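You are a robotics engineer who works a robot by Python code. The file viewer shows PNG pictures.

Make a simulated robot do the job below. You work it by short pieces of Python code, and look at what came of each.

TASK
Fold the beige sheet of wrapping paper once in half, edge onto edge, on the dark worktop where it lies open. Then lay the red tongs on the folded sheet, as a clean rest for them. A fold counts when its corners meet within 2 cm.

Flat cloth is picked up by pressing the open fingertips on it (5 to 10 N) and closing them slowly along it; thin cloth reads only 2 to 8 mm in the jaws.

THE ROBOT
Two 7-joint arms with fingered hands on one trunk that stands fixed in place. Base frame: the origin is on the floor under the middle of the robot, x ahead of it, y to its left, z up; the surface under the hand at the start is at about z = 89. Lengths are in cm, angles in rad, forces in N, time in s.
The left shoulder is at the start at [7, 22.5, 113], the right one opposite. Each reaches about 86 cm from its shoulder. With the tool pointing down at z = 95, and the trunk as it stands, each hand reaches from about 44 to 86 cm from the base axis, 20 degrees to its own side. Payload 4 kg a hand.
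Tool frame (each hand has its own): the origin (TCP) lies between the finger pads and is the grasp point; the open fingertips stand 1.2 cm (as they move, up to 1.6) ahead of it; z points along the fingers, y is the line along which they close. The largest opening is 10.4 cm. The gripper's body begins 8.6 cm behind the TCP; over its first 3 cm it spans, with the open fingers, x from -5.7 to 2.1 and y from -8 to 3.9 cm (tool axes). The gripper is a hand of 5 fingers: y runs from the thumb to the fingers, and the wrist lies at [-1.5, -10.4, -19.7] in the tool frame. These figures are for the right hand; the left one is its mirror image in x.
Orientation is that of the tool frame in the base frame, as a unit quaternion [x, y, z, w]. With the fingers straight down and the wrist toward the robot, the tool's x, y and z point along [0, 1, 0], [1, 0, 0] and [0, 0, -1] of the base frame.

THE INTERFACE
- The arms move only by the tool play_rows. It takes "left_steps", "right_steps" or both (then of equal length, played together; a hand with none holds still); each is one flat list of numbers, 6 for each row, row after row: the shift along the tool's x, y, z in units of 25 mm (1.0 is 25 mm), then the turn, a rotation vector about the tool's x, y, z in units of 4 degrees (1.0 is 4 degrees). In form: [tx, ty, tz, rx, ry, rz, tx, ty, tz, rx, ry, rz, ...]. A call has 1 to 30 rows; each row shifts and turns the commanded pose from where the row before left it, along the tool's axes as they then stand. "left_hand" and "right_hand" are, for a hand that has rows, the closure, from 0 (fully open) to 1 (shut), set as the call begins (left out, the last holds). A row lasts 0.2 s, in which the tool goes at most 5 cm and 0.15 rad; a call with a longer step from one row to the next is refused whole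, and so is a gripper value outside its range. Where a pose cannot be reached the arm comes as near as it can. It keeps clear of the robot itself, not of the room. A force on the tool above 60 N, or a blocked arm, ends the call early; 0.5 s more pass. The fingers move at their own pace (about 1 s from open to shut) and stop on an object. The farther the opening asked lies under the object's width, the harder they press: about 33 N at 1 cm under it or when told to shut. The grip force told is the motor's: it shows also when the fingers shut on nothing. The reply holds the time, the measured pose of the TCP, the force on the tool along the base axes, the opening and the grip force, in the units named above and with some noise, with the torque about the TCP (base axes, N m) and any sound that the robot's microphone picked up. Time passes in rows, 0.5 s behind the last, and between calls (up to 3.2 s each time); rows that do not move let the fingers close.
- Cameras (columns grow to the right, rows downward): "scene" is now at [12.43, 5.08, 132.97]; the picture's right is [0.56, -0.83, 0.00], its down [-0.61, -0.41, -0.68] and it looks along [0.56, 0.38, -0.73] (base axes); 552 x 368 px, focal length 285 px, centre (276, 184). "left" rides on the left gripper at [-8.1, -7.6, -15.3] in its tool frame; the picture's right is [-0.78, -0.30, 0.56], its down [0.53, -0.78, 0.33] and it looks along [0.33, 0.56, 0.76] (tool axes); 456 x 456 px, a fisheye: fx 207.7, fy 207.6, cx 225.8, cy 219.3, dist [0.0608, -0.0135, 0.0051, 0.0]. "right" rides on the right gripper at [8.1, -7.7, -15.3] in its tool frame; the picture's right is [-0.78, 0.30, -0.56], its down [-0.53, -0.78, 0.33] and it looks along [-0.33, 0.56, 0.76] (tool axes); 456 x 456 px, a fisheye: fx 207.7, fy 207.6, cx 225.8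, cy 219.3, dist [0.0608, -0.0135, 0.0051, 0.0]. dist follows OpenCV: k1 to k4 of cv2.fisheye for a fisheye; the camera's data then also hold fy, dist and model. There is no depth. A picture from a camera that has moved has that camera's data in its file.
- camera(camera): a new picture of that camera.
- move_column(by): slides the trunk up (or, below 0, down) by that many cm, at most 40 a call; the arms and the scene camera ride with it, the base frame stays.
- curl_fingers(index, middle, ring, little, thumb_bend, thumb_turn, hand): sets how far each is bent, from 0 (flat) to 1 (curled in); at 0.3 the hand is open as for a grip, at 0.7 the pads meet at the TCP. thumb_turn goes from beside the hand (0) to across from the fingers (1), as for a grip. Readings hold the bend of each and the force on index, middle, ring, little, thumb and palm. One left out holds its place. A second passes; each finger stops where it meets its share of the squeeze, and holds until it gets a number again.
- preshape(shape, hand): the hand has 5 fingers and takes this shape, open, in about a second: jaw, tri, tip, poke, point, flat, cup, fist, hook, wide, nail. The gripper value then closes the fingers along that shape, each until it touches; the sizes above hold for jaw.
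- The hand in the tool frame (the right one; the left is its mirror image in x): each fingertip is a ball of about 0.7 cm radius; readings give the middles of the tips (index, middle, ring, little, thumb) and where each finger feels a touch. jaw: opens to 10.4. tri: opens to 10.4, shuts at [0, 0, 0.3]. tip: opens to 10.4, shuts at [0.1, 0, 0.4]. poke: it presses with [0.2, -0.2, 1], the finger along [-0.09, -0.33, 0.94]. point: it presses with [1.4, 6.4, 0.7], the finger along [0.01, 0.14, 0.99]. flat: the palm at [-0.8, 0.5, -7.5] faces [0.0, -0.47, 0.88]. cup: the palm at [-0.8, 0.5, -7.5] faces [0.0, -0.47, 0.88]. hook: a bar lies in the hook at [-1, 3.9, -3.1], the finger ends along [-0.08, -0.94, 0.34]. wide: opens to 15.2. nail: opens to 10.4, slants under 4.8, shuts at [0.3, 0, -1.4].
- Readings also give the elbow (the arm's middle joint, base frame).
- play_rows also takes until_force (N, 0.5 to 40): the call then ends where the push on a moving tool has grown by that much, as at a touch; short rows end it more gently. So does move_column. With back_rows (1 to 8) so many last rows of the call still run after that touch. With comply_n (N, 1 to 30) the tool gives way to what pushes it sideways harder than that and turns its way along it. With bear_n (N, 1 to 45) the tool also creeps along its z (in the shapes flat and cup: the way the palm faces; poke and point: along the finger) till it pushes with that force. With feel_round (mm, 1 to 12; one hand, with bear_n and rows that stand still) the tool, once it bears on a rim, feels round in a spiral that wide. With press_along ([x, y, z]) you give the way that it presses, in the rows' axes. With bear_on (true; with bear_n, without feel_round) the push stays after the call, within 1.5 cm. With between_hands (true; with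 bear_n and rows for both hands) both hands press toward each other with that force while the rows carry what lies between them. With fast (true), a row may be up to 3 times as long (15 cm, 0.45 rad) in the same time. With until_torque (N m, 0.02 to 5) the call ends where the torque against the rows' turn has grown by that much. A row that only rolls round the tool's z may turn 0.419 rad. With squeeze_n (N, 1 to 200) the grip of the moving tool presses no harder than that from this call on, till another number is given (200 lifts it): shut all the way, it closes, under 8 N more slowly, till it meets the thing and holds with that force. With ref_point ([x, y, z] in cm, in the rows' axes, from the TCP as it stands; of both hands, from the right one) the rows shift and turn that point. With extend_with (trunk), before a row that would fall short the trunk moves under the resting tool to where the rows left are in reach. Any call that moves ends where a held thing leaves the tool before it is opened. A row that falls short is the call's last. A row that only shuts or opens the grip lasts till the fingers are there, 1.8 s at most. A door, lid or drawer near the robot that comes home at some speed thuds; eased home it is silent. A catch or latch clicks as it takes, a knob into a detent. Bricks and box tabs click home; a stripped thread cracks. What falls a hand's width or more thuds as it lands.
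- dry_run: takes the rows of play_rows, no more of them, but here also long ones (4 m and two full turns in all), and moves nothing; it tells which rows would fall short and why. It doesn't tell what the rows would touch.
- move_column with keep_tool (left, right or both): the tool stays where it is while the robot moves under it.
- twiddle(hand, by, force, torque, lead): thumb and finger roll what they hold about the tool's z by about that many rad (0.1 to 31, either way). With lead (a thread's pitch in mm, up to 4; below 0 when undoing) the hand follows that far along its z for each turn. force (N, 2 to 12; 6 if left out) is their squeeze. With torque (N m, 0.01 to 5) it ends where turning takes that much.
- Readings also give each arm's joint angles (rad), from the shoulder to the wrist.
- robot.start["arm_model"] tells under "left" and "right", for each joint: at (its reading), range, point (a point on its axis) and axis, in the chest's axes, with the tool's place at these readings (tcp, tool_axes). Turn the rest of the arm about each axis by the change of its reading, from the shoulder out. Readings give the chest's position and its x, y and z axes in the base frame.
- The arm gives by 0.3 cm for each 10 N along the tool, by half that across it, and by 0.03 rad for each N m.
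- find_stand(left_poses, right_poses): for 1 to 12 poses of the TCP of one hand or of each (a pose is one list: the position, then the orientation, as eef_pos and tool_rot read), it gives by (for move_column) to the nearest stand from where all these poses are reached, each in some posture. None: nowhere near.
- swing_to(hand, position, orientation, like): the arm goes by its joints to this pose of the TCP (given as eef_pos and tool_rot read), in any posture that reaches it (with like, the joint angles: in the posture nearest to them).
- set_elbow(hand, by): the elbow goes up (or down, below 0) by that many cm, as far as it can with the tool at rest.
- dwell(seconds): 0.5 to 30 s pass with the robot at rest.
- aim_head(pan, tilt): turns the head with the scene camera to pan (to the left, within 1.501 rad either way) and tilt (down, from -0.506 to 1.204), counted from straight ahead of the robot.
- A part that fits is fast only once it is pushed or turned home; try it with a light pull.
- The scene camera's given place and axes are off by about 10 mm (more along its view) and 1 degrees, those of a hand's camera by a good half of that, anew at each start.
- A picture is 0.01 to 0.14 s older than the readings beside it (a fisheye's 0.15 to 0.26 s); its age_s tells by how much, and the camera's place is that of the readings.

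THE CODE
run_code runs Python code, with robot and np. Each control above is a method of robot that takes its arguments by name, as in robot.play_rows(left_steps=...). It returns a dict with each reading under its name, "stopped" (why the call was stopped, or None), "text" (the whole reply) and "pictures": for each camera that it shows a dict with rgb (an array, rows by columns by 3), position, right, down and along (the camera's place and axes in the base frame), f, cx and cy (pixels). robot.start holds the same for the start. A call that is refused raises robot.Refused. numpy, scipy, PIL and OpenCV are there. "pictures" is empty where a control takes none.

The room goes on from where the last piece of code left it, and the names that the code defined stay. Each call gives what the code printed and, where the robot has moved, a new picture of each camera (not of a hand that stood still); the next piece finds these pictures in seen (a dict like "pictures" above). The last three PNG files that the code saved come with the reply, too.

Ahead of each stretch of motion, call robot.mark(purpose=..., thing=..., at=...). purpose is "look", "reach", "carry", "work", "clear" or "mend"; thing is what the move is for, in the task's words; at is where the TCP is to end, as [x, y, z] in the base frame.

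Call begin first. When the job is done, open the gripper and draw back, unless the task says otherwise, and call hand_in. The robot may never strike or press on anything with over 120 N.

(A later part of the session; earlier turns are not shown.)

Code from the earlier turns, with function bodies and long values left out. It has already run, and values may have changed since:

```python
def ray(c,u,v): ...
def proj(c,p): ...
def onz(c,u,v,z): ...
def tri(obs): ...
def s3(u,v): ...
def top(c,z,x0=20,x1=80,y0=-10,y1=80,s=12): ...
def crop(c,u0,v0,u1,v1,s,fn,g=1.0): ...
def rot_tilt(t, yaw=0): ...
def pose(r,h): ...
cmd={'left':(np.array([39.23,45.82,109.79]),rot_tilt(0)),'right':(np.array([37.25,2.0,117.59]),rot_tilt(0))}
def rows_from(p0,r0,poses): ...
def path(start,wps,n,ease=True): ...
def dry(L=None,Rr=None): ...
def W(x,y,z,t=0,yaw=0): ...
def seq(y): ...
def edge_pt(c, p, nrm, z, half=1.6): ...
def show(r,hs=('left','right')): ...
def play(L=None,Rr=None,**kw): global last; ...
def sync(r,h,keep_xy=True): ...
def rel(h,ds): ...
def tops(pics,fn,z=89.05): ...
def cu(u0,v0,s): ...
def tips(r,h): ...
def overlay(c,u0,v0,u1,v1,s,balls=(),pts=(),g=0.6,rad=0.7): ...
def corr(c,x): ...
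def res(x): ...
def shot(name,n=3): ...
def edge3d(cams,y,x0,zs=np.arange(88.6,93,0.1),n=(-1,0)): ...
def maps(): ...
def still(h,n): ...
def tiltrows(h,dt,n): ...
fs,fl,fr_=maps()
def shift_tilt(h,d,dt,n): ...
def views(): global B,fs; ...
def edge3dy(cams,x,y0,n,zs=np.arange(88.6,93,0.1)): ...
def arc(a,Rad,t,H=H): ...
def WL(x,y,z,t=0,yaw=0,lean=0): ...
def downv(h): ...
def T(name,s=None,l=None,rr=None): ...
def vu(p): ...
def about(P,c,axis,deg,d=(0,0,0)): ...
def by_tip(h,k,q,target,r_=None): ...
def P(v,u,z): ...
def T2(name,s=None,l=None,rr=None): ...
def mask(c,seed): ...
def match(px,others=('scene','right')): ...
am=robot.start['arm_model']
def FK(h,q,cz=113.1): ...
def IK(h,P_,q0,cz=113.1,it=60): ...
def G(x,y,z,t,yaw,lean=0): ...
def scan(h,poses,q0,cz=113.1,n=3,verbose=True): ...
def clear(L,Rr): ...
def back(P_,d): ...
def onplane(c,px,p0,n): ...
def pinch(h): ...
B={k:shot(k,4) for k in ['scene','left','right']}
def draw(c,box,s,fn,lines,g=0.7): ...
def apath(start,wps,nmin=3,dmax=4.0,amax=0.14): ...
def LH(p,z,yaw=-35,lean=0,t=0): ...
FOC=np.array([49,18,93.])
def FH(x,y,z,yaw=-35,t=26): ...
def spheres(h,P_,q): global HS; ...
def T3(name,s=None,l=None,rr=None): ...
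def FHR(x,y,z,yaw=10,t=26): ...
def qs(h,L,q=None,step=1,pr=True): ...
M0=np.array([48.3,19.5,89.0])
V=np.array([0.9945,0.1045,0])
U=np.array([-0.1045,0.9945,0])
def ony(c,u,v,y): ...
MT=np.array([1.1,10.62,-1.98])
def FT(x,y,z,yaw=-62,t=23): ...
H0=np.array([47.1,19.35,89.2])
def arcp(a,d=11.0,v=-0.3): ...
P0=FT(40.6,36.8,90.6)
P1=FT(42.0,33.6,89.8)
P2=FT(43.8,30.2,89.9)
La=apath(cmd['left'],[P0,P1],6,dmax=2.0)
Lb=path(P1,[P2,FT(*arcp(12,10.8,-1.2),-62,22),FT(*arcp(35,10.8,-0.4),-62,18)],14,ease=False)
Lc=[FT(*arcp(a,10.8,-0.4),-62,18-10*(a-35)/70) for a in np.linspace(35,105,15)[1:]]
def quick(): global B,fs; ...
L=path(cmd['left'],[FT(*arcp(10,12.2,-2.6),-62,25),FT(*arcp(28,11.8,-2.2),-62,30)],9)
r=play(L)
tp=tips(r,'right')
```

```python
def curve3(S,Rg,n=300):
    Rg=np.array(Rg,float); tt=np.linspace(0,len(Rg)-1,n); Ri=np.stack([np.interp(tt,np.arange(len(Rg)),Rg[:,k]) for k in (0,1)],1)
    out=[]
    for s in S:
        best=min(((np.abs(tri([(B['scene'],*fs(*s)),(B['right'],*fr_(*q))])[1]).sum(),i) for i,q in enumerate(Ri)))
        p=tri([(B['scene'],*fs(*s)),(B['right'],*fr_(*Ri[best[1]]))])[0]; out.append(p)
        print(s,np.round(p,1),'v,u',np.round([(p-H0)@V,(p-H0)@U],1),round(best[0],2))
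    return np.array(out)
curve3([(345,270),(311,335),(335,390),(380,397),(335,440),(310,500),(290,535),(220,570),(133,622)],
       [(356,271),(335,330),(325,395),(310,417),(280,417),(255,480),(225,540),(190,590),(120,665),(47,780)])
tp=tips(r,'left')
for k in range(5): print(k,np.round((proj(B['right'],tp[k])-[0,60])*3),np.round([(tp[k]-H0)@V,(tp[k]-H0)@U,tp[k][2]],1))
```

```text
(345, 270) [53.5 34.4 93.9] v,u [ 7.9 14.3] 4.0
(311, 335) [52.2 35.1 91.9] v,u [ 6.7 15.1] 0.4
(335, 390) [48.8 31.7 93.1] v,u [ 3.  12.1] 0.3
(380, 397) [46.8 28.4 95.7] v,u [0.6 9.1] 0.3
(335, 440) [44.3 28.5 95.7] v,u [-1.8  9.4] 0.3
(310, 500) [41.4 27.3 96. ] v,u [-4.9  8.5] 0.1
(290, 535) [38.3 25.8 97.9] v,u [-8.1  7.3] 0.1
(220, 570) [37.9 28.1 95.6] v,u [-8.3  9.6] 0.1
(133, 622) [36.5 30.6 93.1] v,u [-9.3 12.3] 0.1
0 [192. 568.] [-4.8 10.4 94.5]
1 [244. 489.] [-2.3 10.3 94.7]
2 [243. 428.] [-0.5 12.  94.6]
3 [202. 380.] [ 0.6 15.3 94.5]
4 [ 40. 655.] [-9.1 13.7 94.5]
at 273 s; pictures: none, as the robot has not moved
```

```python
def hp(u,z,v): return H0+v*V+u*U+np.array([0,0,z-H0[2]])
L=path(cmd['left'],[FT(*hp(11.2,92.0,-1.8),-65,26),FT(*hp(10.6,90.1,-1.4),-68,23),FT(*hp(9.3,89.8,-1.1),-69,23)],10)
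qs('left',L,step=4); print(dry(L)[:100])
r=play(L); show(r); print(tips(r,'left')); tp=tips(r,'right'); print(tp[[0,4]],(tp[[0,4]]-M0)@U)
quick()
```

```text
[ 1.86  1.8  -2.16  1.86  2.68 -0.93 -1.62] 0.0 0.18
   [ 1.94  1.74 -2.26  1.78  2.64 -0.98 -1.63] 0.0 0.23
   [ 1.85  1.63 -2.23  1.74  2.67 -0.96 -1.69] 0.0 0.19
   [ 1.84  1.62 -2.23  1.75  2.67 -0.95 -1.69] 0.0 0.19
every row is in reach
left fingertips at the last pose, as now bent (base frame): [[42.5, 28.6, 89.9
t 277.5 stopped None
left pos [40.71 36.38 83.85] cmd [40.78 36.49 83.83] roterr deg [ 0.28 -0.2   0.33] F [-0.9, 0.5, 0.2] M [-0.03, 0.0, -0.02] w 9.6 gf 0.0
   ff [0.0, 0.1, 0.1, 0.1, 0.0, 0.0] tips [[-1.24, 9.61, -2.36], [1.02, 10.63, -1.9], [3.3, 9.75, -2.36], [5.56, 7.43, -3.56], [-4.0, 5.6, -4.69]] elbow [7.25, 55.52, 110.29]
right pos [48.31 18.09 90.04] cmd [48.44 18.11 90.25] roterr deg [0.19 0.02 0.16] F [-0.7, 0.2, 15.3] M [-0.03, 0.37, 0.02] w 8.68 gf 0.0
   ff [2.8, 0.0, 0.0, 0.1, 9.9, 0.1] tips [[0.02, 5.06, 0.38], [-0.88, -0.28, -4.67], [-2.51, -0.72, -5.54], [-3.65, -0.8, -6.19], [0.13, -5.78, 0.15]] elbow [39.97, -25.07, 113.17]
[[42.42 28.52 89.74]
 [44.93 28.3  89.73]
 [46.69 30.05 89.82]
 [47.85 33.3  90.04]
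 [38.17 31.8  90.32]]
[[53.32 18.85 89.78]
 [42.54 17.66 89.92]] [-1.17 -1.23]
at 279 s; pictures: scene, left, a.png, b.png, c.png
```

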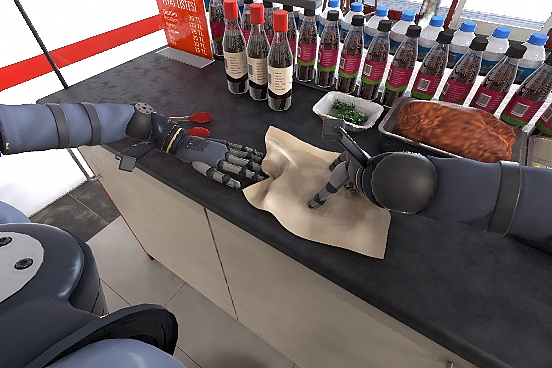

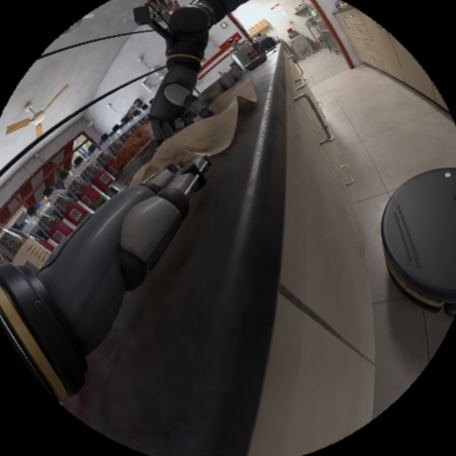

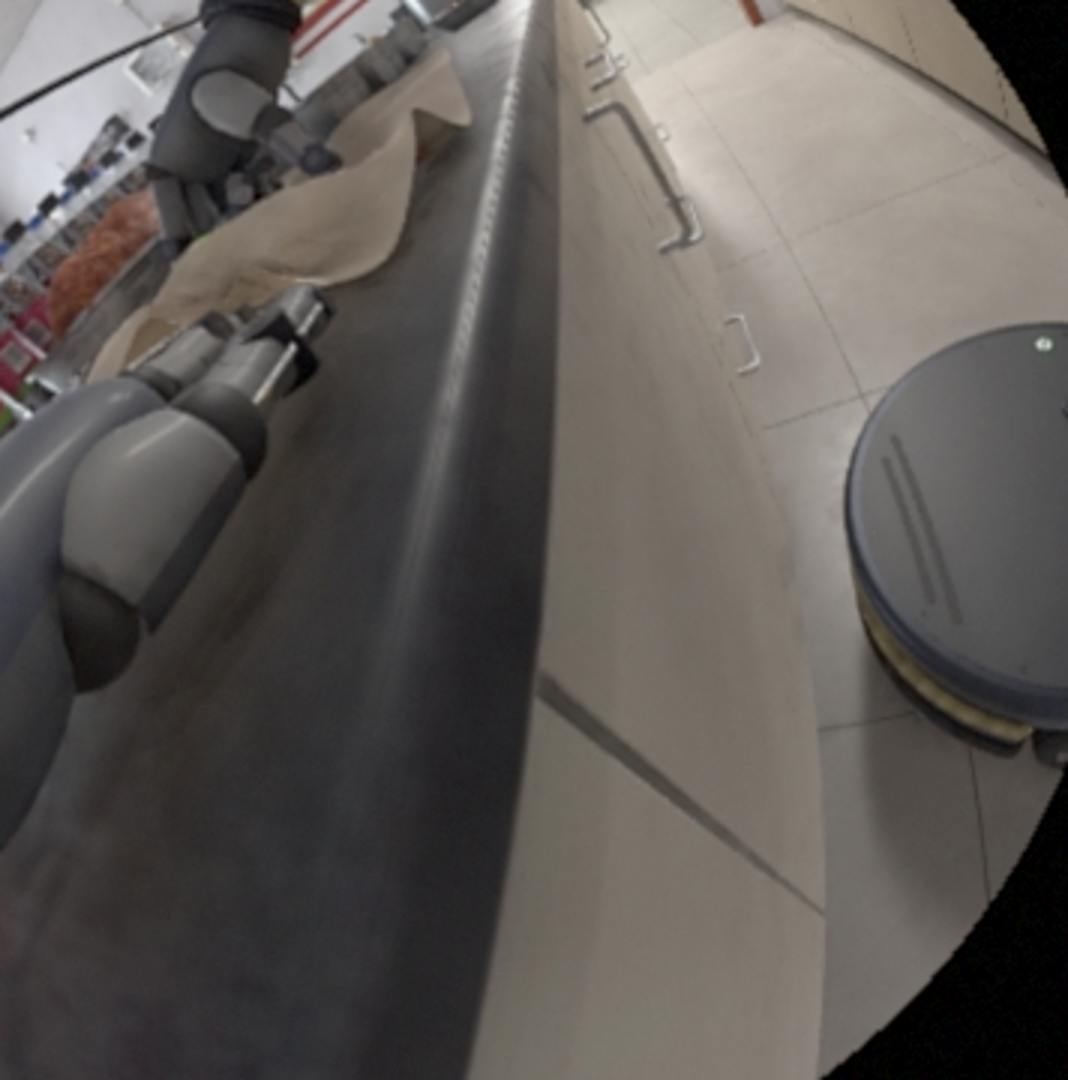

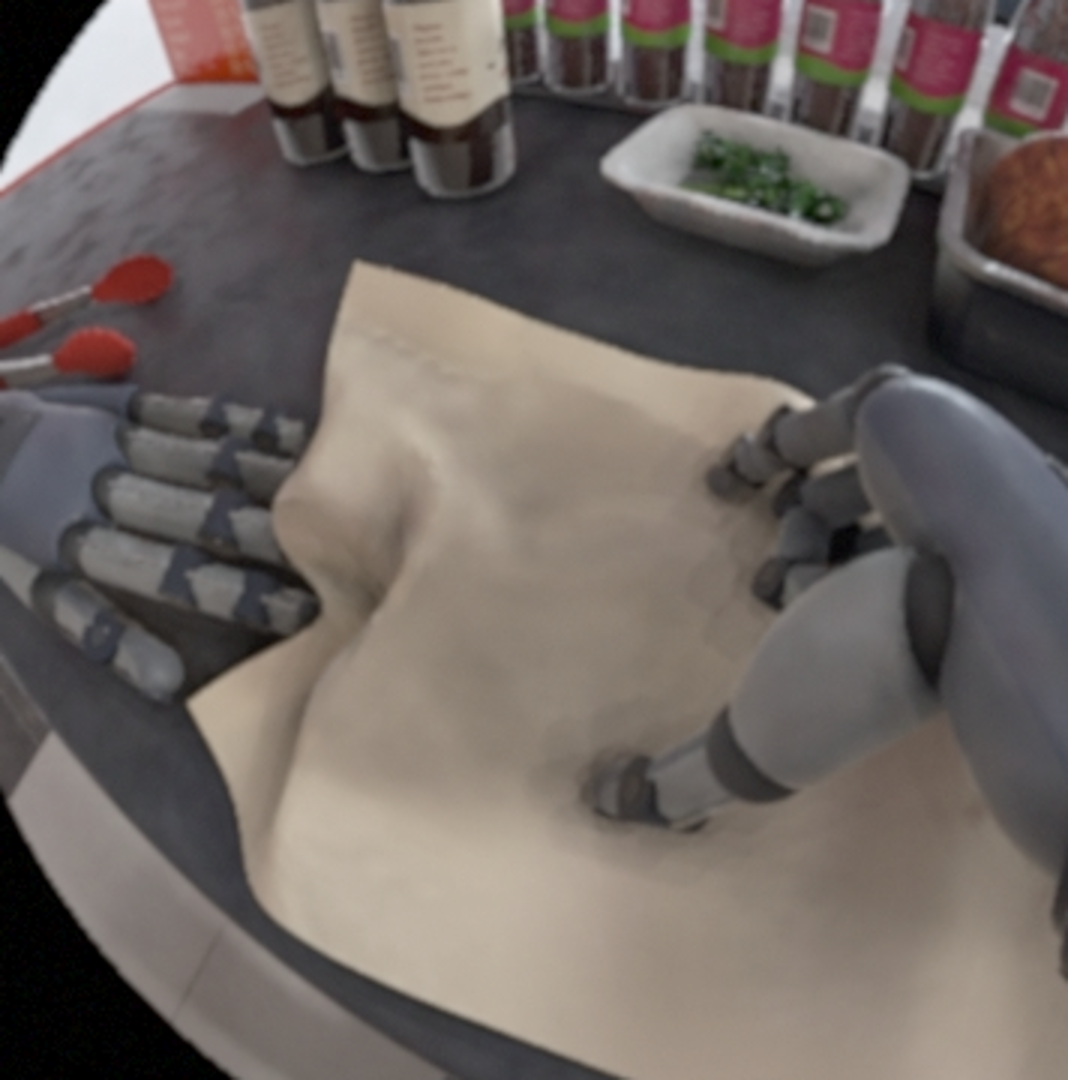

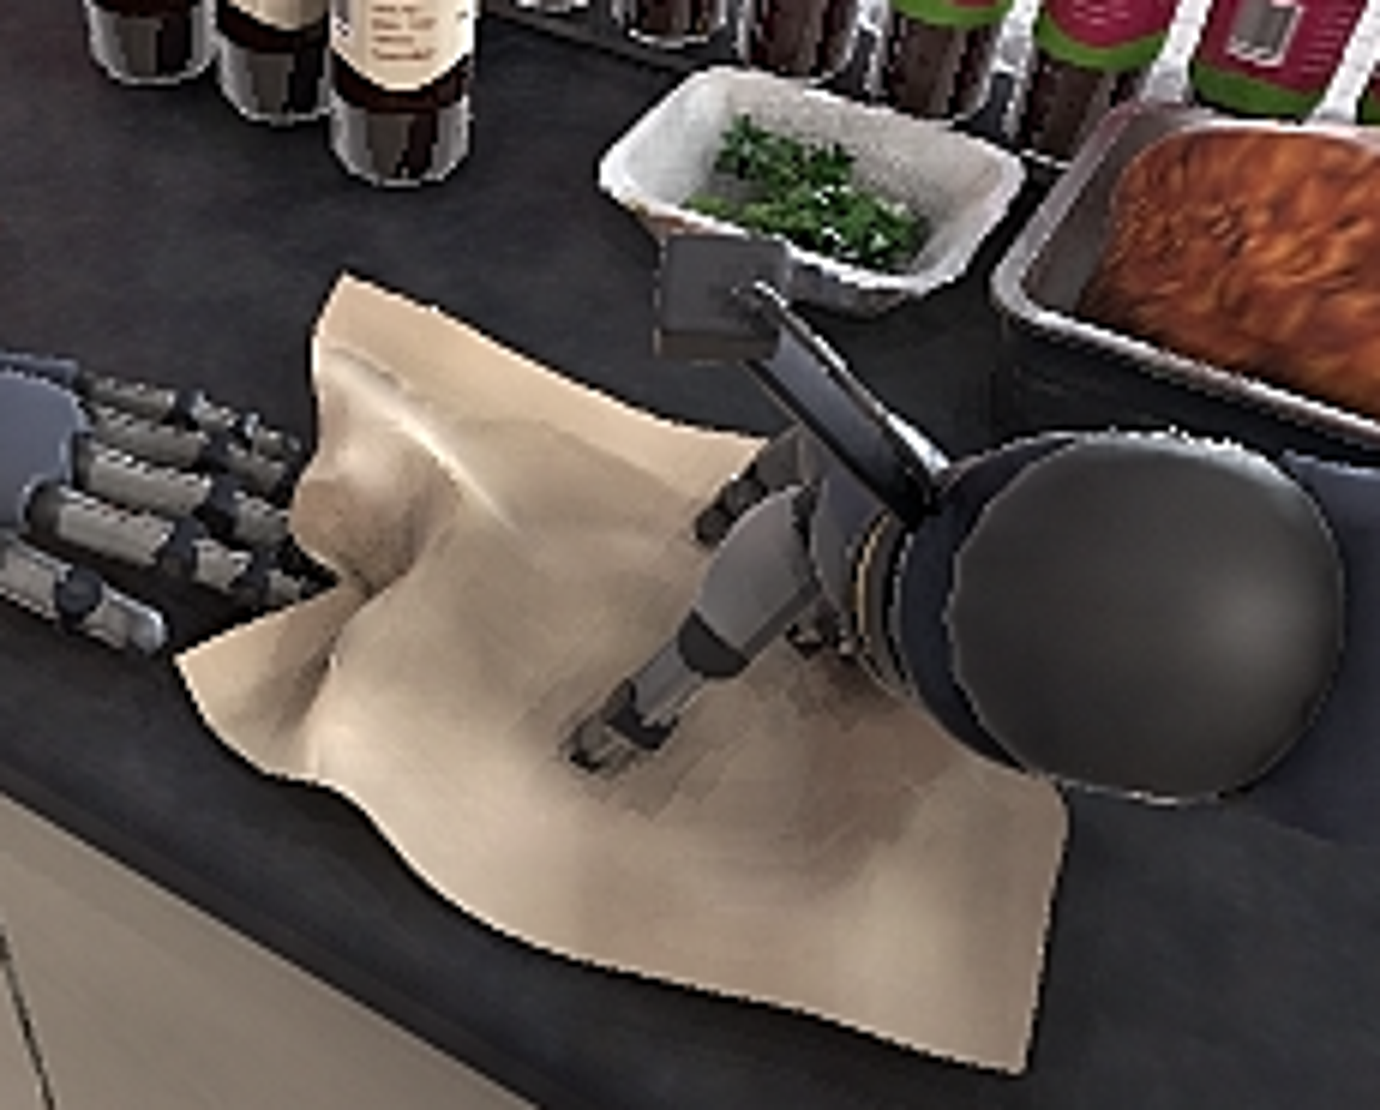

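```python
L=path(cmd['left'],[FT(*hp(13.5,90.6,-1.6),-67,22),FT(*hp(17.5,93,-2.5),-64,16),FT(*hp(19,99,-2.5),-64,12)],10)
qs('left',L,step=4); print(dry(L)[:100])
robot.mark(purpose='mend',thing='wrapping paper',at=[float(v) for v in L[-1][0]])
r=play(L); show(r); tp=tips(r,'right'); print(tp[[0,4]],(tp[[0,4]]-M0)@U)
quick()
```

```text
[ 1.38  1.62 -1.79  1.73  2.71 -0.96 -1.72] 0.0 0.15
   [ 1.83  1.78 -2.03  1.71  2.47 -1.14 -1.51] 0.0 0.39
   [ 1.87  1.8  -1.8   1.7   2.33 -1.35 -1.28] 0.0 0.53
   [ 1.88  1.8  -1.78  1.7   2.32 -1.38 -1.25] 0.0 0.54
every row is in reach
left fingertips at the last pose, as now bent (base frame): [[40.1, 37.9, 99.3
t 283.8 stopped None
left pos [37.4  46.38 94.94] cmd [37.27 46.47 94.86] roterr deg [0.08 0.09 0.14] F [0.4, -0.6, 0.6] M [-0.02, 0.0, -0.04] w 9.6 gf 0.0
   ff [0.0, 0.0, 0.0, 0.0, 0.0, 0.0] tips [[-1.24, 9.61, -2.36], [1.05, 10.62, -1.91], [3.3, 9.75, -2.36], [5.56, 7.43, -3.56], [-4.0, 5.6, -4.69]] elbow [2.13, 55.16, 112.74]
right pos [48.46 18.15 90.04] cmd [48.44 18.11 90.25] roterr deg [ 0.31 -0.27  0.33] F [-0.4, 0.8, 14.8] M [0.01, 0.19, -0.06] w 8.63 gf 0.1
   ff [5.0, 0.1, 0.0, 0.0, 8.0, 0.0] tips [[-0.01, 5.0, 0.55], [-0.88, -0.28, -4.67], [-2.51, -0.72, -5.54], [-3.65, -0.8, -6.19], [0.12, -5.77, 0.1]] elbow [39.77, -24.99, 113.03]
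[[53.4  18.98 89.65]
 [42.71 17.67 89.93]] [-1.05 -1.24]
at 285 s; pictures: scene, left, a.png, b.png, c.png
```

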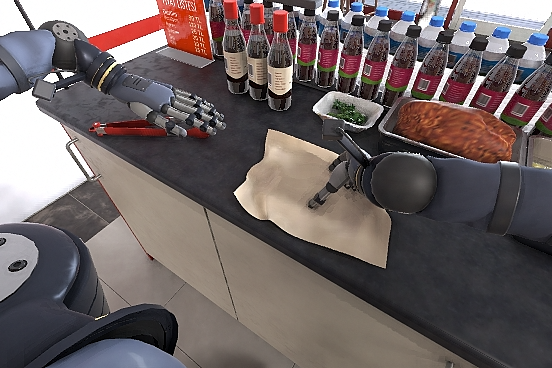

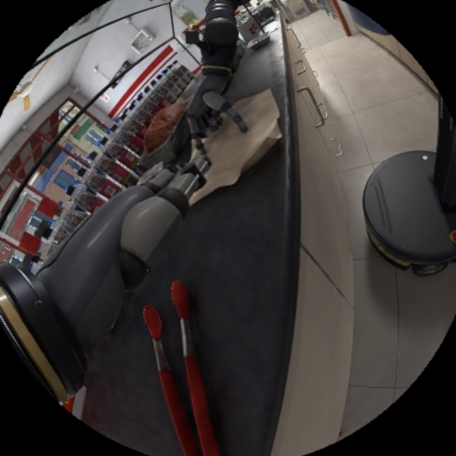

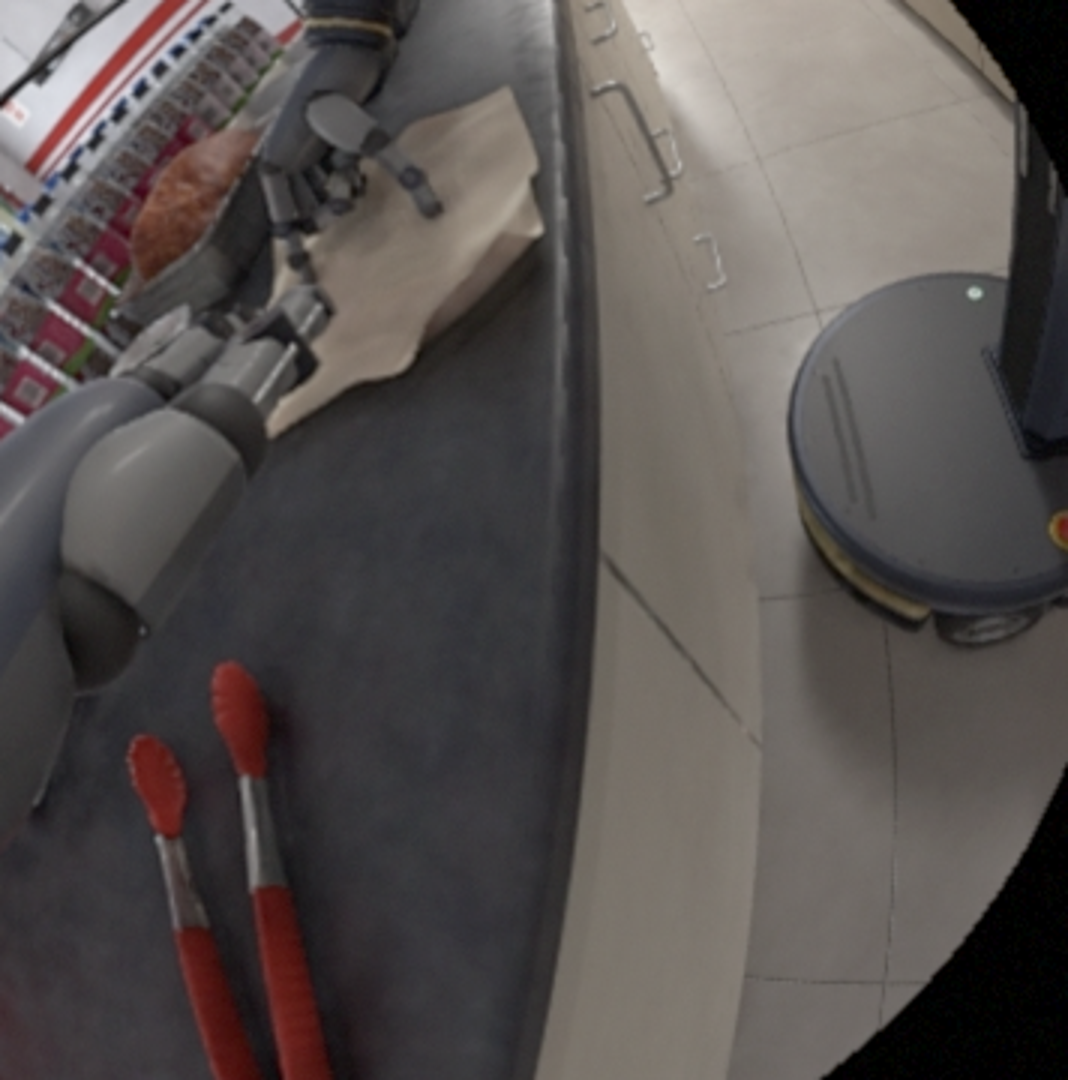

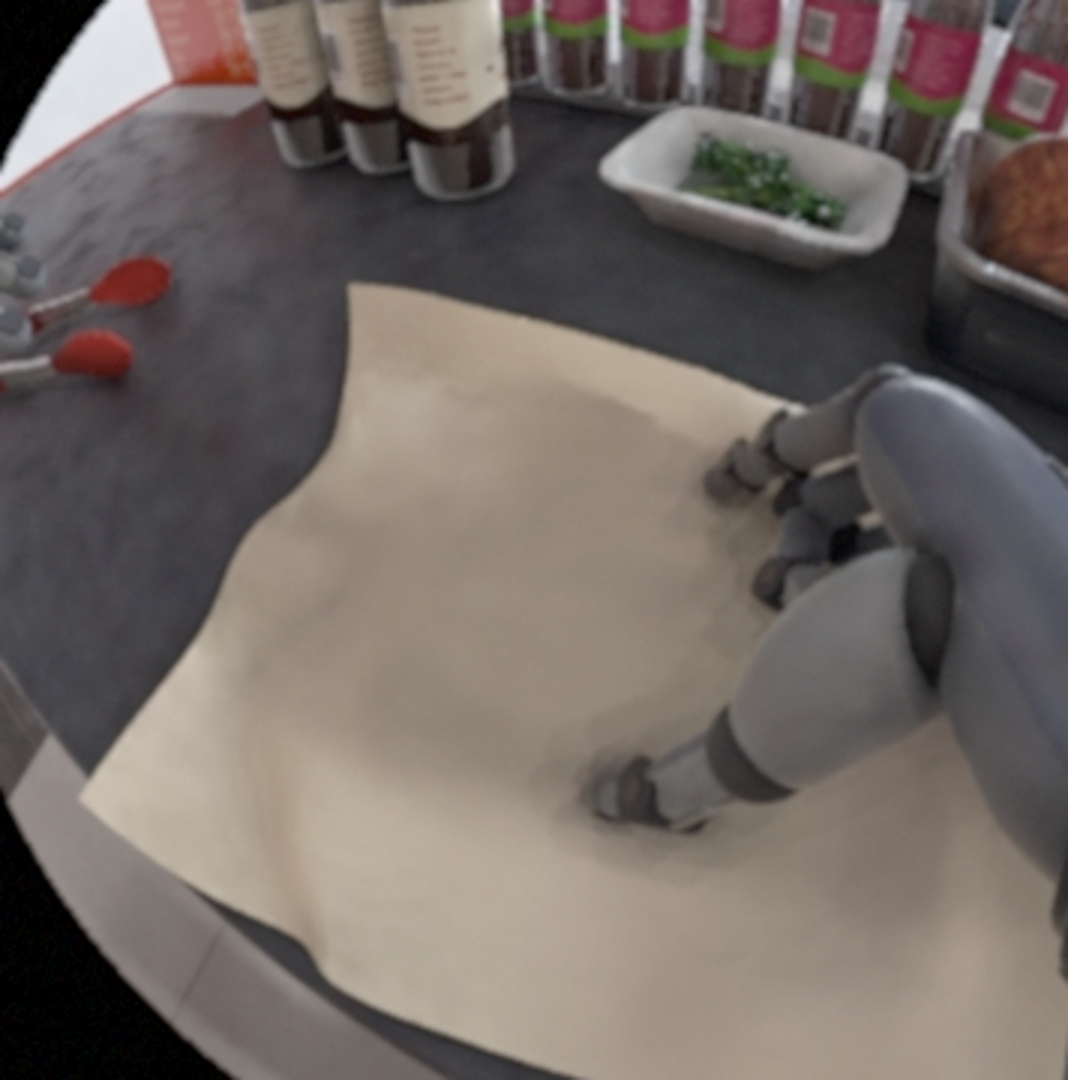

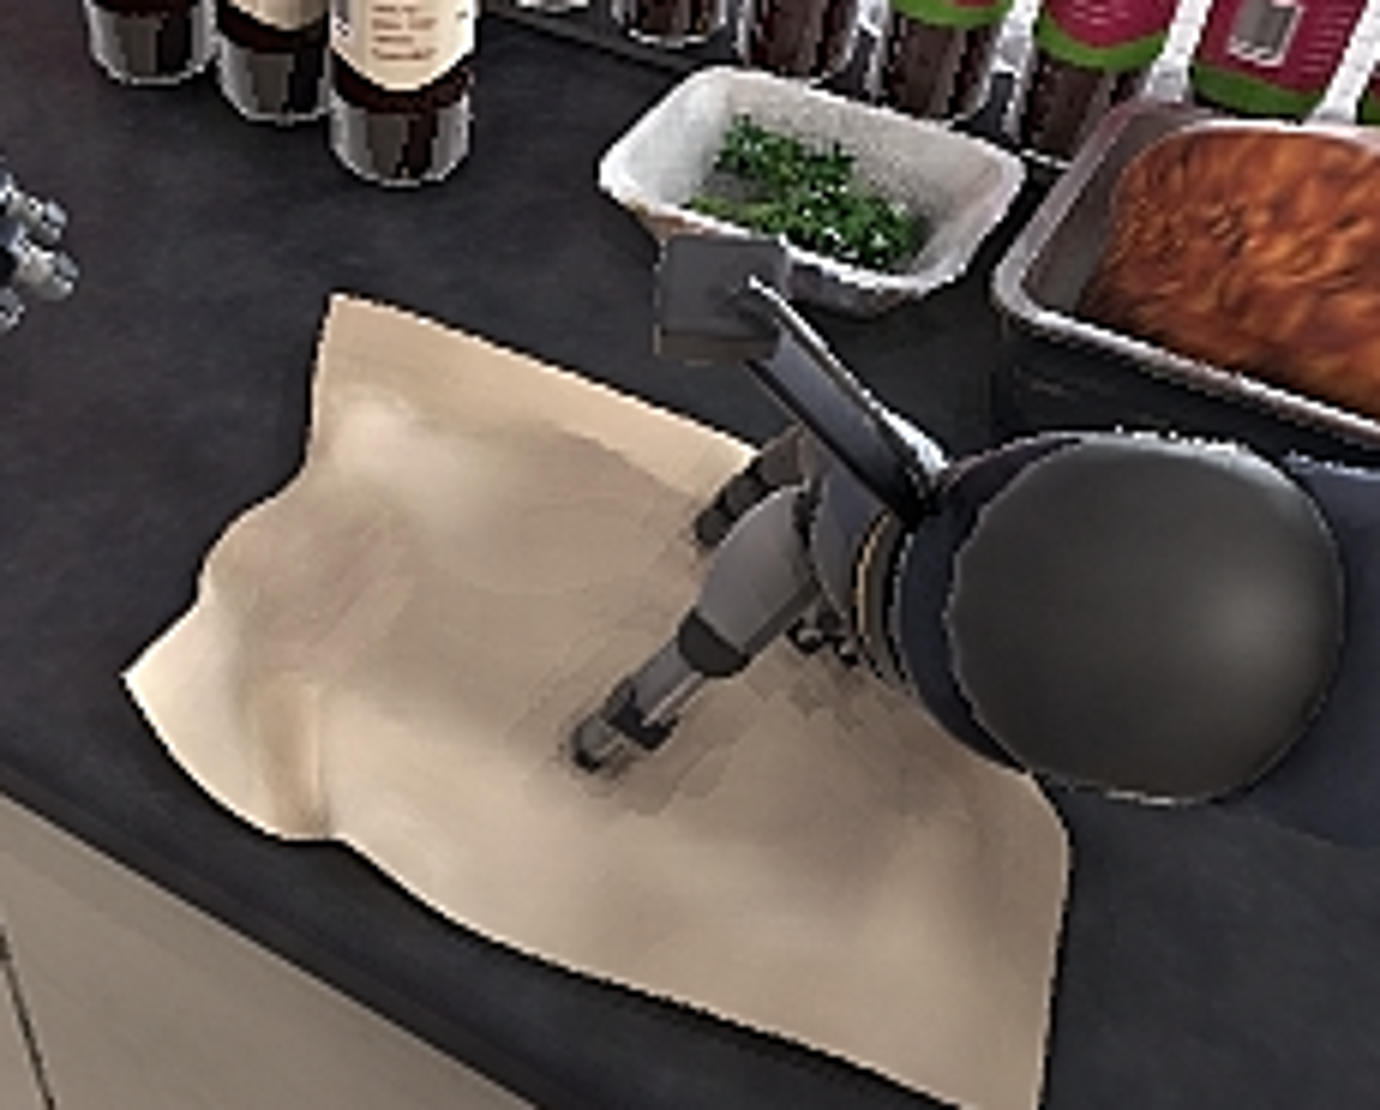

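```python
def curveN(S,others,n=200):
    cur=[]
    for cam,f,Rg in others:
        Rg=np.array(Rg,float); tt=np.linspace(0,len(Rg)-1,n); cur.append((cam,np.array([f(*q) for q in np.stack([np.interp(tt,np.arange(len(Rg)),Rg[:,k]) for k in (0,1)],1)])))
    out=[]
    for s in S:
        best=None
        for z in np.arange(88.5,104,0.05):
            p=onz(B['scene'],*fs(*s),z); e=[np.linalg.norm(c-proj(cam,p),axis=1).min() for cam,c in cur]
            if best is None or np.sum(np.square(e))<best[0]: best=(np.sum(np.square(e)),p,e)
        out.append(best[1]); print(s,np.round(best[1],1),np.round(best[2],1))
    return np.array(out)
E=curveN([(330,295),(315,370),(305,460),(275,497),(232,520),(205,565),(195,605),(160,640),(122,677)],
   [(B['right'],fr_,[(350,284),(348,370),(330,445),(295,492),(255,522),(228,565),(205,625),(150,700),(80,797)]),
    (B['left'],fl,[(270,438),(310,412),(350,385),(405,372),(425,330),(460,285),(505,232)])])
print(np.cumsum(np.linalg.norm(np.diff(E,axis=0),axis=1)))
print('NR',onz(B['scene'],386,268.5,89.3),onz(B['left'],*fl(508,86),89.3))
crop(B['left'],170,70,300,220,8,'b.png',0.7)
```

```text
(330, 295) [53.2 34.8 93.2] [ 0.3 23.1]
(315, 370) [51.4 34.4 91.1] [1.2 6.9]
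(305, 460) [48.3 32.6 89.9] [0.6 0.5]
(275, 497) [45.9 32.2 90.1] [0.2 0.3]
(232, 520) [43.9 32.6 90.4] [0.7 0.4]
(205, 565) [42.  32.3 90. ] [1.1 0.1]
(195, 605) [39.5 30.7 91.2] [0.7 0.4]
(160, 640) [37.  30.  92.2] [0.5 0.3]
(122, 677) [34.6 29.4 93.1] [1.  0.4]
[ 2.76  6.56  8.99 11.03 13.02 16.18 18.92 21.56]
NR [37.91  2.11 89.3 ] [37.86  3.25 89.3 ]
at 285 s; pictures: b.png
```

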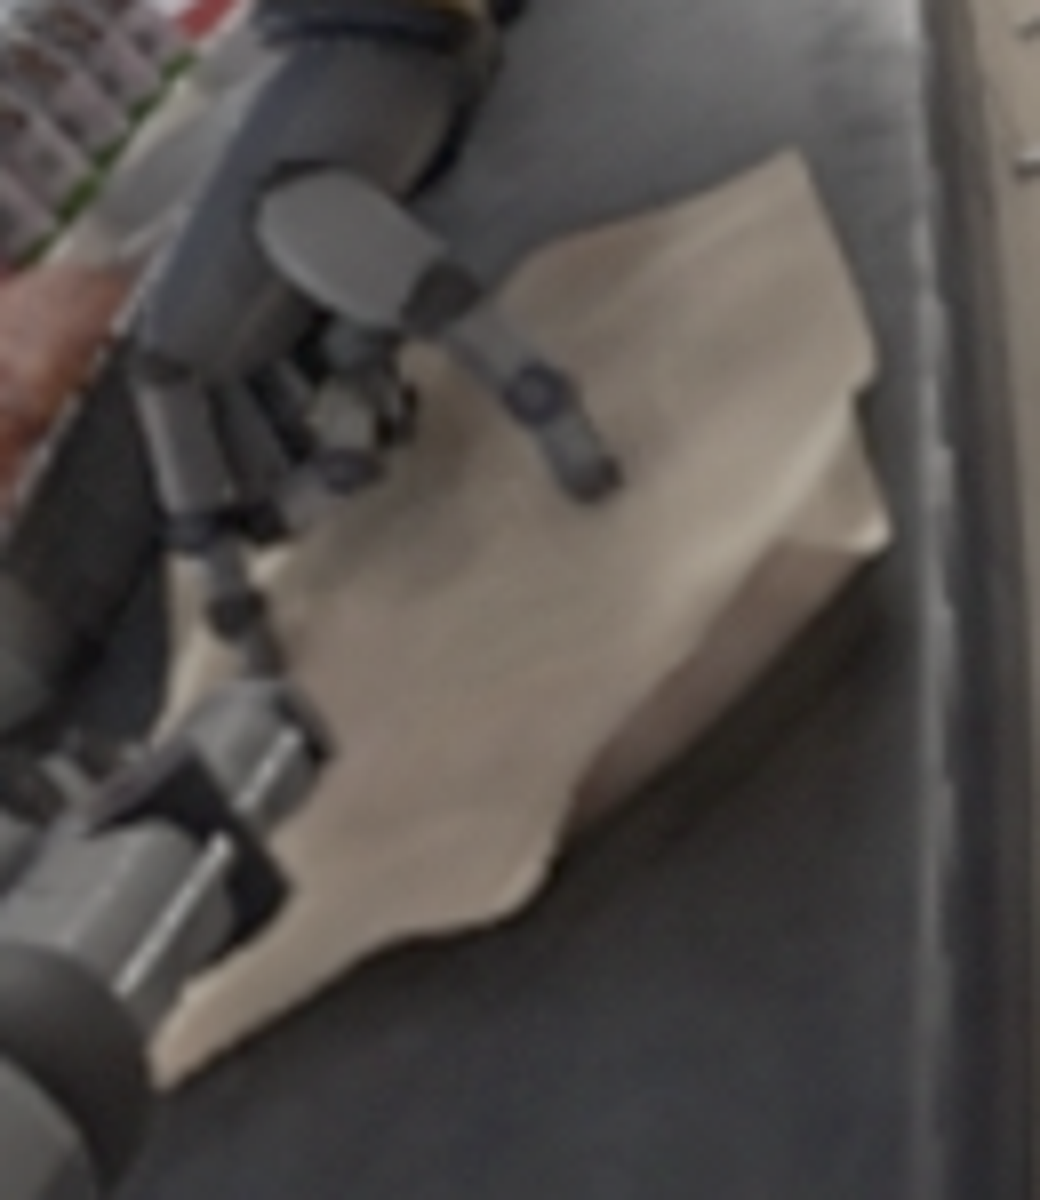

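```python
r=robot.preshape(shape='tip',hand='left')
cmd['left']=(pose(r,'left')[0],cmd['left'][1])
print(r['left_fingertips']); print([k for k in r.keys()])
print(r['text'][-900:])
def TH(p,t,yaw,lean,yo=-3.2):
    q=G(0,0,0,t,yaw,lean)[1]; return (np.array(p,float)-q.apply([0,yo,0.35]),q)
for t,yaw,lean in ((45,-83,25),(50,-80,30),(45,-75,20),(50,-83,35)):
    P_=TH([44.1,33,89.85],t,yaw,lean)
    o=qs('left',path(cmd['left'],[P_],8),pr=False)
    w=P_[0]+P_[1].apply([1.5,-10.4,-19.7]); c=P_[0]+P_[1].apply([-8.1,-7.6,-15.3])
    print(t,yaw,lean,np.round(o[-1][0],2),round(o[-1][1],2),round(o[-1][2],2),'wrist',np.round(w,1),'cam',np.round(c,1))
```

```text
[[0.0, 5.93, 0.19], [0.99, -0.3, -4.61], [2.44, -0.66, -5.14], [3.69, -0.81, -5.74], [-0.74, -5.4, 0.28]]
['stopped', 'text', 't', 'left_eef_pos', 'left_tool_rot', 'left_contact_force', 'left_moment', 'left_grip_width', 'left_grasp_force', 'left_shape', 'left_bend', 'left_finger forces', 'left_fingertips', 'left_joint angles', 'left_elbow', 'right_eef_pos', 'right_tool_rot', 'right_contact_force', 'right_still pressing with', 'right_moment', 'right_grip_width', 'right_grasp_force', 'right_shape', 'right_bend', 'right_finger forces', 'right_fingertips', 'right_touch', 'right_joint angles', 'right_elbow', 'trunk travel left (down, up)', 'chest position', 'chest axes', 'head pan, tilt', 'pictures']
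.449, -1.279, -1.342]
left_elbow: [1.73, 54.99, 112.66]
right_eef_pos: [48.25, 18.2, 89.85]
right_tool_rot: [0.639, 0.717, 0.19, -0.204]
right_contact_force: [-0.9, -0.4, 14.3]
right_still pressing with: 15
right_moment: [0.01, 0.25, -0.02]
right_grip_width: 8.66
right_grasp_force: 0.0
right_shape: tip
right_bend: [0.36, 0.93, 0.95, 0.96, 0.38, 0.97]
right_finger forces: [3.8, 0.0, 0.1, 0.0, 9.2, 0.0]
right_fingertips: [[-0.03, 5.03, 0.43], [-0.88, -0.28, -4.67], [-2.51, -0.72, -5.54], [-3.65, -0.8, -6.19], [0.11, -5.72, 0.08]]
right_touch: [[-0.45, 5.55, 0.97], -, -, -, [-0.51, -6.31, 0.81]]
right_joint angles: [1.651, 0.131, -1.812, 1.803, -2.379, 0.942, -1.028]
right_elbow: [39.99, -24.69, 113.05]
trunk travel left (down, up): [-60.3, 33.7]
chest position: [-0.16, 0.01, 110.86]
chest axes: [[1.0, 0.0, 0.0015], [0.0, 1.0, 0.0003], [-0.0015, -0.0003, 1.0]]
head pan, tilt: [0.599, 0.826]
45 -83 25 [ 2.24  1.69 -2.57  1.85  2.86 -0.89 -2.19] 8.74 0.0 wrist [34.8 50.4 98.1] cam [28.9 41.9 94.3]
50 -80 30 [ 2.67  2.14 -2.57  1.93  2.59 -0.9  -1.82] 9.13 0.0 wrist [32.3 49.7 96. ] cam [27.7 40.4 92.6]
45 -75 20 [ 2.4   1.8  -2.57  1.91  2.86 -0.79 -1.98] 5.27 0.0 wrist [34.  49.7 98.4] cam [28.6 40.8 95.2]
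50 -83 35 [ 2.68  2.19 -2.57  1.94  2.56 -0.91 -1.85] 8.46 0.0 wrist [31.7 49.5 95.4] cam [27.5 40.1 91.7]
at 288 s; pictures: scene
```

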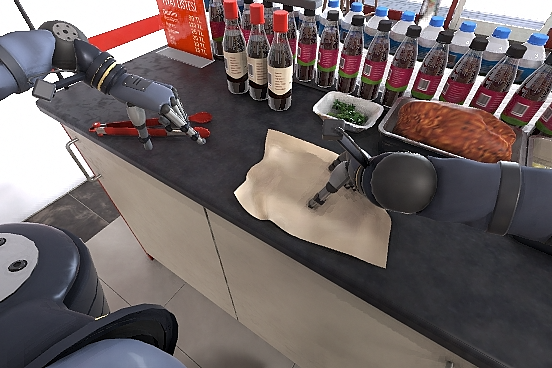

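```python
print(np.round(am['left']['range'],2).tolist())
q_now=np.array(r['left_joint angles']); q_flip=q_now.copy(); q_flip[4]-=np.pi; q_flip[5]*=-1; q_flip[6]+=np.pi
print(q_now,q_flip)
cz=r['chest position'][2]
for t in (28,35,42):
  for yaw,lean in ((-83,15),(-83,30),(-70,10),(-70,25),(-60,10)):
    P_=TH([44.1,33,89.85],t,yaw,lean); s=''
    for q0 in (q_now,q_flip):
        o=qs('left',path(cmd['left'],[P_],6),q=q0,pr=False); s+=f' | {np.round(o[-1][0],2)} e{o[-1][1]:.1f} m{o[-1][2]:.2f}'
    print(t,yaw,lean,s)
```

```text
[[-1.15, 2.97], [-0.4, 2.57], [-2.57, 2.57], [0.03, 2.51], [-2.86, 2.86], [-2.01, 2.01], [-3.0, 3.0]]
[ 1.32  1.79 -1.35  1.7   2.45 -1.28 -1.34] [ 1.32  1.79 -1.35  1.7  -0.69  1.28  1.8 ]
28 -83 15  | [ 1.51  1.57 -1.72  1.87  2.71 -0.89 -1.76] e0.0 m0.15 | [ 1.31  1.57 -1.53  1.87 -0.43  0.89  1.38] e0.0 m0.64
28 -83 30  | [ 2.05  1.73 -2.27  2.04  2.64 -0.66 -1.9 ] e0.0 m0.22 | [ 1.4   1.69 -1.69  2.04 -0.32  0.62  1.08] e0.0 m0.48
28 -70 10  | [ 1.55  1.61 -1.76  1.95  2.64 -0.72 -1.56] e0.0 m0.22 | [ 1.3   1.61 -1.53  1.95 -0.48  0.72  1.57] e0.0 m0.56
28 -70 25  | [ 1.74  1.73 -1.99  2.13  2.55 -0.45 -1.67] e0.0 m0.31 | [ 1.39  1.72 -1.67  2.13 -0.45  0.42  1.35] e0.0 m0.39
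28 -60 10  | [ 1.44  1.67 -1.67  2.05  2.55 -0.52 -1.41] e0.0 m0.31 | [ 1.3   1.67 -1.55  2.05 -0.56  0.51  1.71] e0.0 m0.46
35 -83 15  | [ 1.83  1.57 -2.11  1.82  2.86 -0.93 -1.92] e1.7 m0.00 | [ 1.31  1.57 -1.59  1.82 -0.24  0.93  1.22] e0.0 m0.69
35 -83 30  | [ 2.15  1.75 -2.41  1.99  2.82 -0.71 -2.05] e0.0 m0.04 | [ 1.44  1.69 -1.79  1.99 -0.09  0.69  0.9 ] e0.0 m0.53
35 -70 10  | [ 2.02  1.64 -2.27  1.91  2.82 -0.76 -1.73] e0.0 m0.04 | [ 1.33  1.62 -1.62  1.91 -0.24  0.74  1.34] e0.0 m0.60
35 -70 25  | [ 2.13  1.81 -2.37  2.09  2.66 -0.52 -1.8 ] e0.0 m0.20 | [ 1.49  1.73 -1.84  2.09 -0.12  0.47  1.03] e0.0 m0.43
35 -60 10  | [ 2.07  1.73 -2.3   2.03  2.67 -0.56 -1.56] e0.0 m0.19 | [ 1.37  1.69 -1.68  2.02 -0.23  0.53  1.38] e0.0 m0.49
42 -83 15  | [ 1.79  1.56 -2.13  1.75  2.86 -1.01 -2.06] e8.7 m0.00 | [ 1.31  1.56 -1.66  1.77 -0.06  0.99  1.08] e0.0 m0.75
42 -83 30  | [ 2.39  1.83 -2.57  1.94  2.86 -0.79 -2.08] e4.0 m0.00 | [ 1.46  1.68 -1.87  1.94  0.11  0.77  0.74] e0.0 m0.58
42 -70 10  | [ 2.04  1.65 -2.35  1.86  2.86 -0.82 -1.93] e6.3 m0.00 | [ 1.35  1.62 -1.7   1.87 -0.02  0.81  1.14] e0.0 m0.65
42 -70 25  | [ 2.4   1.94 -2.57  2.05  2.67 -0.61 -1.82] e1.2 m0.00 | [ 1.57  1.74 -1.97  2.05  0.13  0.56  0.79] e0.0 m0.47
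42 -60 10  | [ 2.34  1.83 -2.56  1.99  2.76 -0.62 -1.68] e0.0 m0.01 | [ 1.44  1.7  -1.82  1.99  0.05  0.59  1.09] e0.0 m0.52
at 288 s; pictures: none, as the robot has not moved
```

```python
Ent=TH([44.1,33,89.85],50,-80,20)
seq=[('entry',Ent),('drag',G(46,40,95,45,-84,15)),('up',G(46.5,33,101,30,-86,15)),('top',G(47,24,101,15,-87,15)),('end',G(48,16,90.5,10,-88,15)),
 ('lift',G(47,22,100,10,-75,10)),('flat1',FT(47,22,90.2,-60,15)),('flat2',FT(47,28,90.2,-60,15)),('flatN',FT(38,27,90.2,-60,15)),('flatF',FT(57,29,90.2,-60,15)),
 ('tongs',W(42,59,91,0,35-90)),('tongs b',W(42,59,91,0,35)),('place',W(47,18,91.5,0,-5)),('place b',W(47,18,91.5,0,-85))]
for q0 in (q_flip,q_now):
    q=q0; P_=cmd['left']
    for nm,Pn in seq[:11]:
        o=qs('left',path(P_,[Pn],6),q=q,pr=False); q=o[-1][0]; P_=Pn
        print(nm,np.round(q,2),'e',round(max(x[1] for x in o),1),'m',round(min(x[2] for x in o),2),'min|q6|',round(min(abs(x[0][5]) for x in o),2))
    print()
print(Ent[0]+Ent[1].apply([1.5,-10.4,-19.7]),Ent[0]+Ent[1].apply([-8.1,-7.6,-15.3]))
```

```text
entry [ 1.37  1.6  -1.83  1.81  0.2   0.96  0.82] e 0.0 m 0.7 min|q6| 0.95
drag [ 1.45  1.51 -1.74  1.4  -0.02  1.34  1.12] e 0.0 m 0.66 min|q6| 1.0
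up [ 1.64  1.52 -1.59  1.71 -0.43  1.14  1.57] e 0.0 m 0.7 min|q6| 1.14
top [ 1.75  1.35 -1.58  1.93 -0.83  1.    2.  ] e 0.0 m 0.58 min|q6| 1.0
end [ 1.63  1.14 -1.74  2.01 -1.13  0.69  2.16] e 0.0 m 0.5 min|q6| 0.69
lift [ 1.84  1.3  -1.66  2.03 -1.07  0.93  2.42] e 0.0 m 0.48 min|q6| 0.72
flat1 [ 1.57  1.62 -1.87  2.07 -0.92  0.65  2.08] e 0.0 m 0.42 min|q6| 0.65
flat2 [ 1.59  1.67 -1.88  1.92 -0.78  0.8   1.87] e 0.0 m 0.46 min|q6| 0.66
flatN [ 1.56  1.95 -1.88  2.16 -0.85  0.82  1.85] e 0.0 m 0.35 min|q6| 0.8
flatF [ 1.6   1.38 -1.88  1.57 -0.64  0.84  1.8 ] e 0.0 m 0.4 min|q6| 0.8
tongs [ 1.78  1.57 -1.79  1.2  -0.94  1.42  1.77] e 0.0 m 0.59 min|q6| 0.9

entry [ 1.95  1.62 -2.36  1.76  2.86 -1.   -2.26] e 16.4 m 0.0 min|q6| 0.96
drag [ 0.94  1.51 -1.19  1.39  2.86 -1.36 -1.99] e 15.8 m 0.0 min|q6| 1.04
up [ 0.37  1.31 -0.1   1.71  2.42 -1.29 -1.34] e 5.8 m 0.0 min|q6| 1.29
top [ 0.82  1.15 -0.43  1.93  1.99 -1.3  -0.92] e 0.0 m 0.49 min|q6| 1.25
end [ 0.76  0.96 -0.65  2.01  1.64 -1.15 -0.83] e 0.0 m 0.5 min|q6| 1.15
lift [ 0.91  1.12 -0.53  2.03  1.79 -1.28 -0.58] e 0.0 m 0.48 min|q6| 1.17
flat1 [ 0.19  1.66 -0.55  2.07  2.36 -0.57 -1.18] e 0.0 m 0.42 min|q6| 0.57
flat2 [ 0.54  1.7  -0.92  1.92  2.54 -0.72 -1.41] e 0.0 m 0.32 min|q6| 0.58
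flatN [ 1.1   1.93 -1.55  2.16  2.52 -0.7  -1.48] e 0.0 m 0.31 min|q6| 0.7
flatF [ 1.16  1.38 -1.36  1.57  2.36 -0.9  -1.25] e 0.0 m 0.36 min|q6| 0.71
tongs [ 1.27  1.57 -1.28  1.21  2.2  -1.42 -1.38] e 0.0 m 0.51 min|q6| 0.95

[35.36 51.21 96.77] [29.25 42.54 94.15]
at 288 s; pictures: none, as the robot has not moved
```

```python
def sweep(h,qa,qb,n=12,pr=True):
    pts_=np.array([[0,5.9,0.3],[0,-6,0.3],[-8.1,-7.6,-15.3],[5.8,1,-5],[0,4,-7]]) if h=='left' else None
    allp=[]
    for s in np.linspace(0,1,n):
        p,Rm,pts,axs=FK(h,np.array(qa)*(1-s)+np.array(qb)*s,cz); w=p+pts_@Rm.T; allp.append(w)
        if pr: print(round(s,2),'tcp',np.round(p,1),'max x',round(w[:,0].max(),1),'min z',round(w[:,2].min(),1))
    return np.array(allp)
Pre=TH([42.5,37,97],45,-78,20)
o=qs('left',path(cmd['left'],[Pre],6),q=q_flip,pr=False); qb=o[-1][0]; print(np.round(qb,2))
a=sweep('left',q_now,qb)
for dz in (-6,-10,-14):
    q=q_now
    for P_ in path(cmd['left'],[Ent],8): q,e,m,pts=IK('left',P_,q,cz+dz,it=30)
    qr,er,mr,_=IK('right',cmd['right'],r['right_joint angles'],cz+dz)
    print(dz,np.round(q,2),round(e,1),round(m.min(),2),'elbow',np.round(pts[3],1),'right',round(er,1),round(mr.min(),2))
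```

```text
[ 1.46  1.76 -1.65  1.86 -0.04  0.98  1.18]
0.0 tcp [37.5 46.3 94.8] max x 42.7 min z 93.2
0.09 tcp [40.5 50.1 92.5] max x 45.0 min z 91.7
0.18 tcp [43.7 54.  91.8] max x 48.5 min z 91.1
0.27 tcp [46.8 57.2 92.6] max x 52.2 min z 91.5
0.36 tcp [49.8 59.1 94.8] max x 55.3 min z 92.8
0.45 tcp [52.5 59.2 97.9] max x 57.5 min z 94.9
0.55 tcp [ 54.3  57.4 101.1] max x 58.7 min z 97.3
0.64 tcp [ 55.   53.7 103.8] max x 58.6 min z 99.3
0.73 tcp [ 54.3  48.7 105.2] max x 57.0 min z 100.4
0.82 tcp [ 52.   43.2 104.8] max x 53.8 min z 100.0
0.91 tcp [ 48.   38.3 102.8] max x 49.4 min z 98.1
1.0 tcp [42.8 35.  99.5] max x 45.6 min z 95.1
-6 [ 2.56  1.82 -2.57  1.87  2.86 -0.94 -1.8 ] 3.6 0.0 elbow [ 4.4 54.7 98. ] right 0.0 0.54
-10 [ 2.62  1.84 -2.56  1.9   2.82 -0.96 -1.63] 0.0 0.01 elbow [ 4.6 54.6 93.4] right 0.0 0.55
-14 [ 2.6   1.8  -2.44  1.9   2.83 -0.95 -1.53] 0.0 0.03 elbow [ 5.1 54.9 90.8] right 0.0 0.56
at 288 s; pictures: none, as the robot has not moved
```

```python
tE,yE,lE=32,-78,24
E0=TH([43.3,37.0,92.5],tE-2,yE,lE,-2.2); E1=TH([43.9,34.6,90.0],tE,yE,lE,-2.2)
L=apath(cmd['left'],[E0,E1],8,dmax=2.0)
qs('left',L,step=4); print(dry(L)[:100])
robot.mark(purpose='reach',thing='wrapping paper',at=[float(v) for v in E1[0]])
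r=play(L,left_hand=0.7,squeeze_n=30); show(r); print(tips(r,'left'),r['left_joint angles'])
quick()
```

```text
[ 1.33  1.8  -1.37  1.72  2.48 -1.24 -1.4 ] 0.0 0.38
   [ 1.82  1.82 -1.88  1.86  2.57 -1.   -1.65] 0.0 0.3
   [ 2.13  1.78 -2.29  1.94  2.65 -0.8  -1.8 ] 0.0 0.21
   [ 2.1   1.76 -2.32  1.95  2.71 -0.76 -1.87] 0.01 0.16
every row is in reach
left fingertips at the last pose, as now bent (base frame): [[45.1, 28.0, 94.5
t 292.7 stopped None
left pos [44.03 32.97 91.51] cmd [44.11 32.91 91.44] roterr deg [ 0.4   0.04 -0.07] F [0.1, 0.3, -0.7] M [0.01, -0.01, 0.04] w 3.19 gf 0.1
   ff [0.1, 0.1, 0.1, 0.0, 0.0, 0.0] tips [[-0.07, 2.17, 0.39], [0.86, -0.36, -4.71], [2.48, -0.64, -5.5], [3.71, -0.77, -6.22], [0.03, -2.3, 0.23]] elbow [4.57, 55.72, 110.55]
right pos [48.24 18.19 89.84] cmd [48.44 18.11 90.25] roterr deg [ 0.37 -0.03  0.39] F [-2.0, 0.1, 14.0] M [0.0, 0.33, 0.06] w 8.61 gf 0.1
   ff [4.0, 0.0, 0.0, 0.1, 9.3, 0.1] tips [[-0.03, 5.03, 0.43], [-0.88, -0.28, -4.67], [-2.51, -0.72, -5.54], [-3.65, -0.8, -6.19], [0.11, -5.72, 0.08]] elbow [39.99, -24.69, 113.05]
[[44.55 30.98 92.32]
 [42.35 35.42 95.28]
 [43.29 36.6  96.31]
 [43.95 37.47 97.23]
 [43.77 34.81 90.14]] [1.515, 1.705, -1.812, 1.946, 2.882, -0.726, -2.016]
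at 294 s; pictures: scene, left, a.png, b.png, c.png
```

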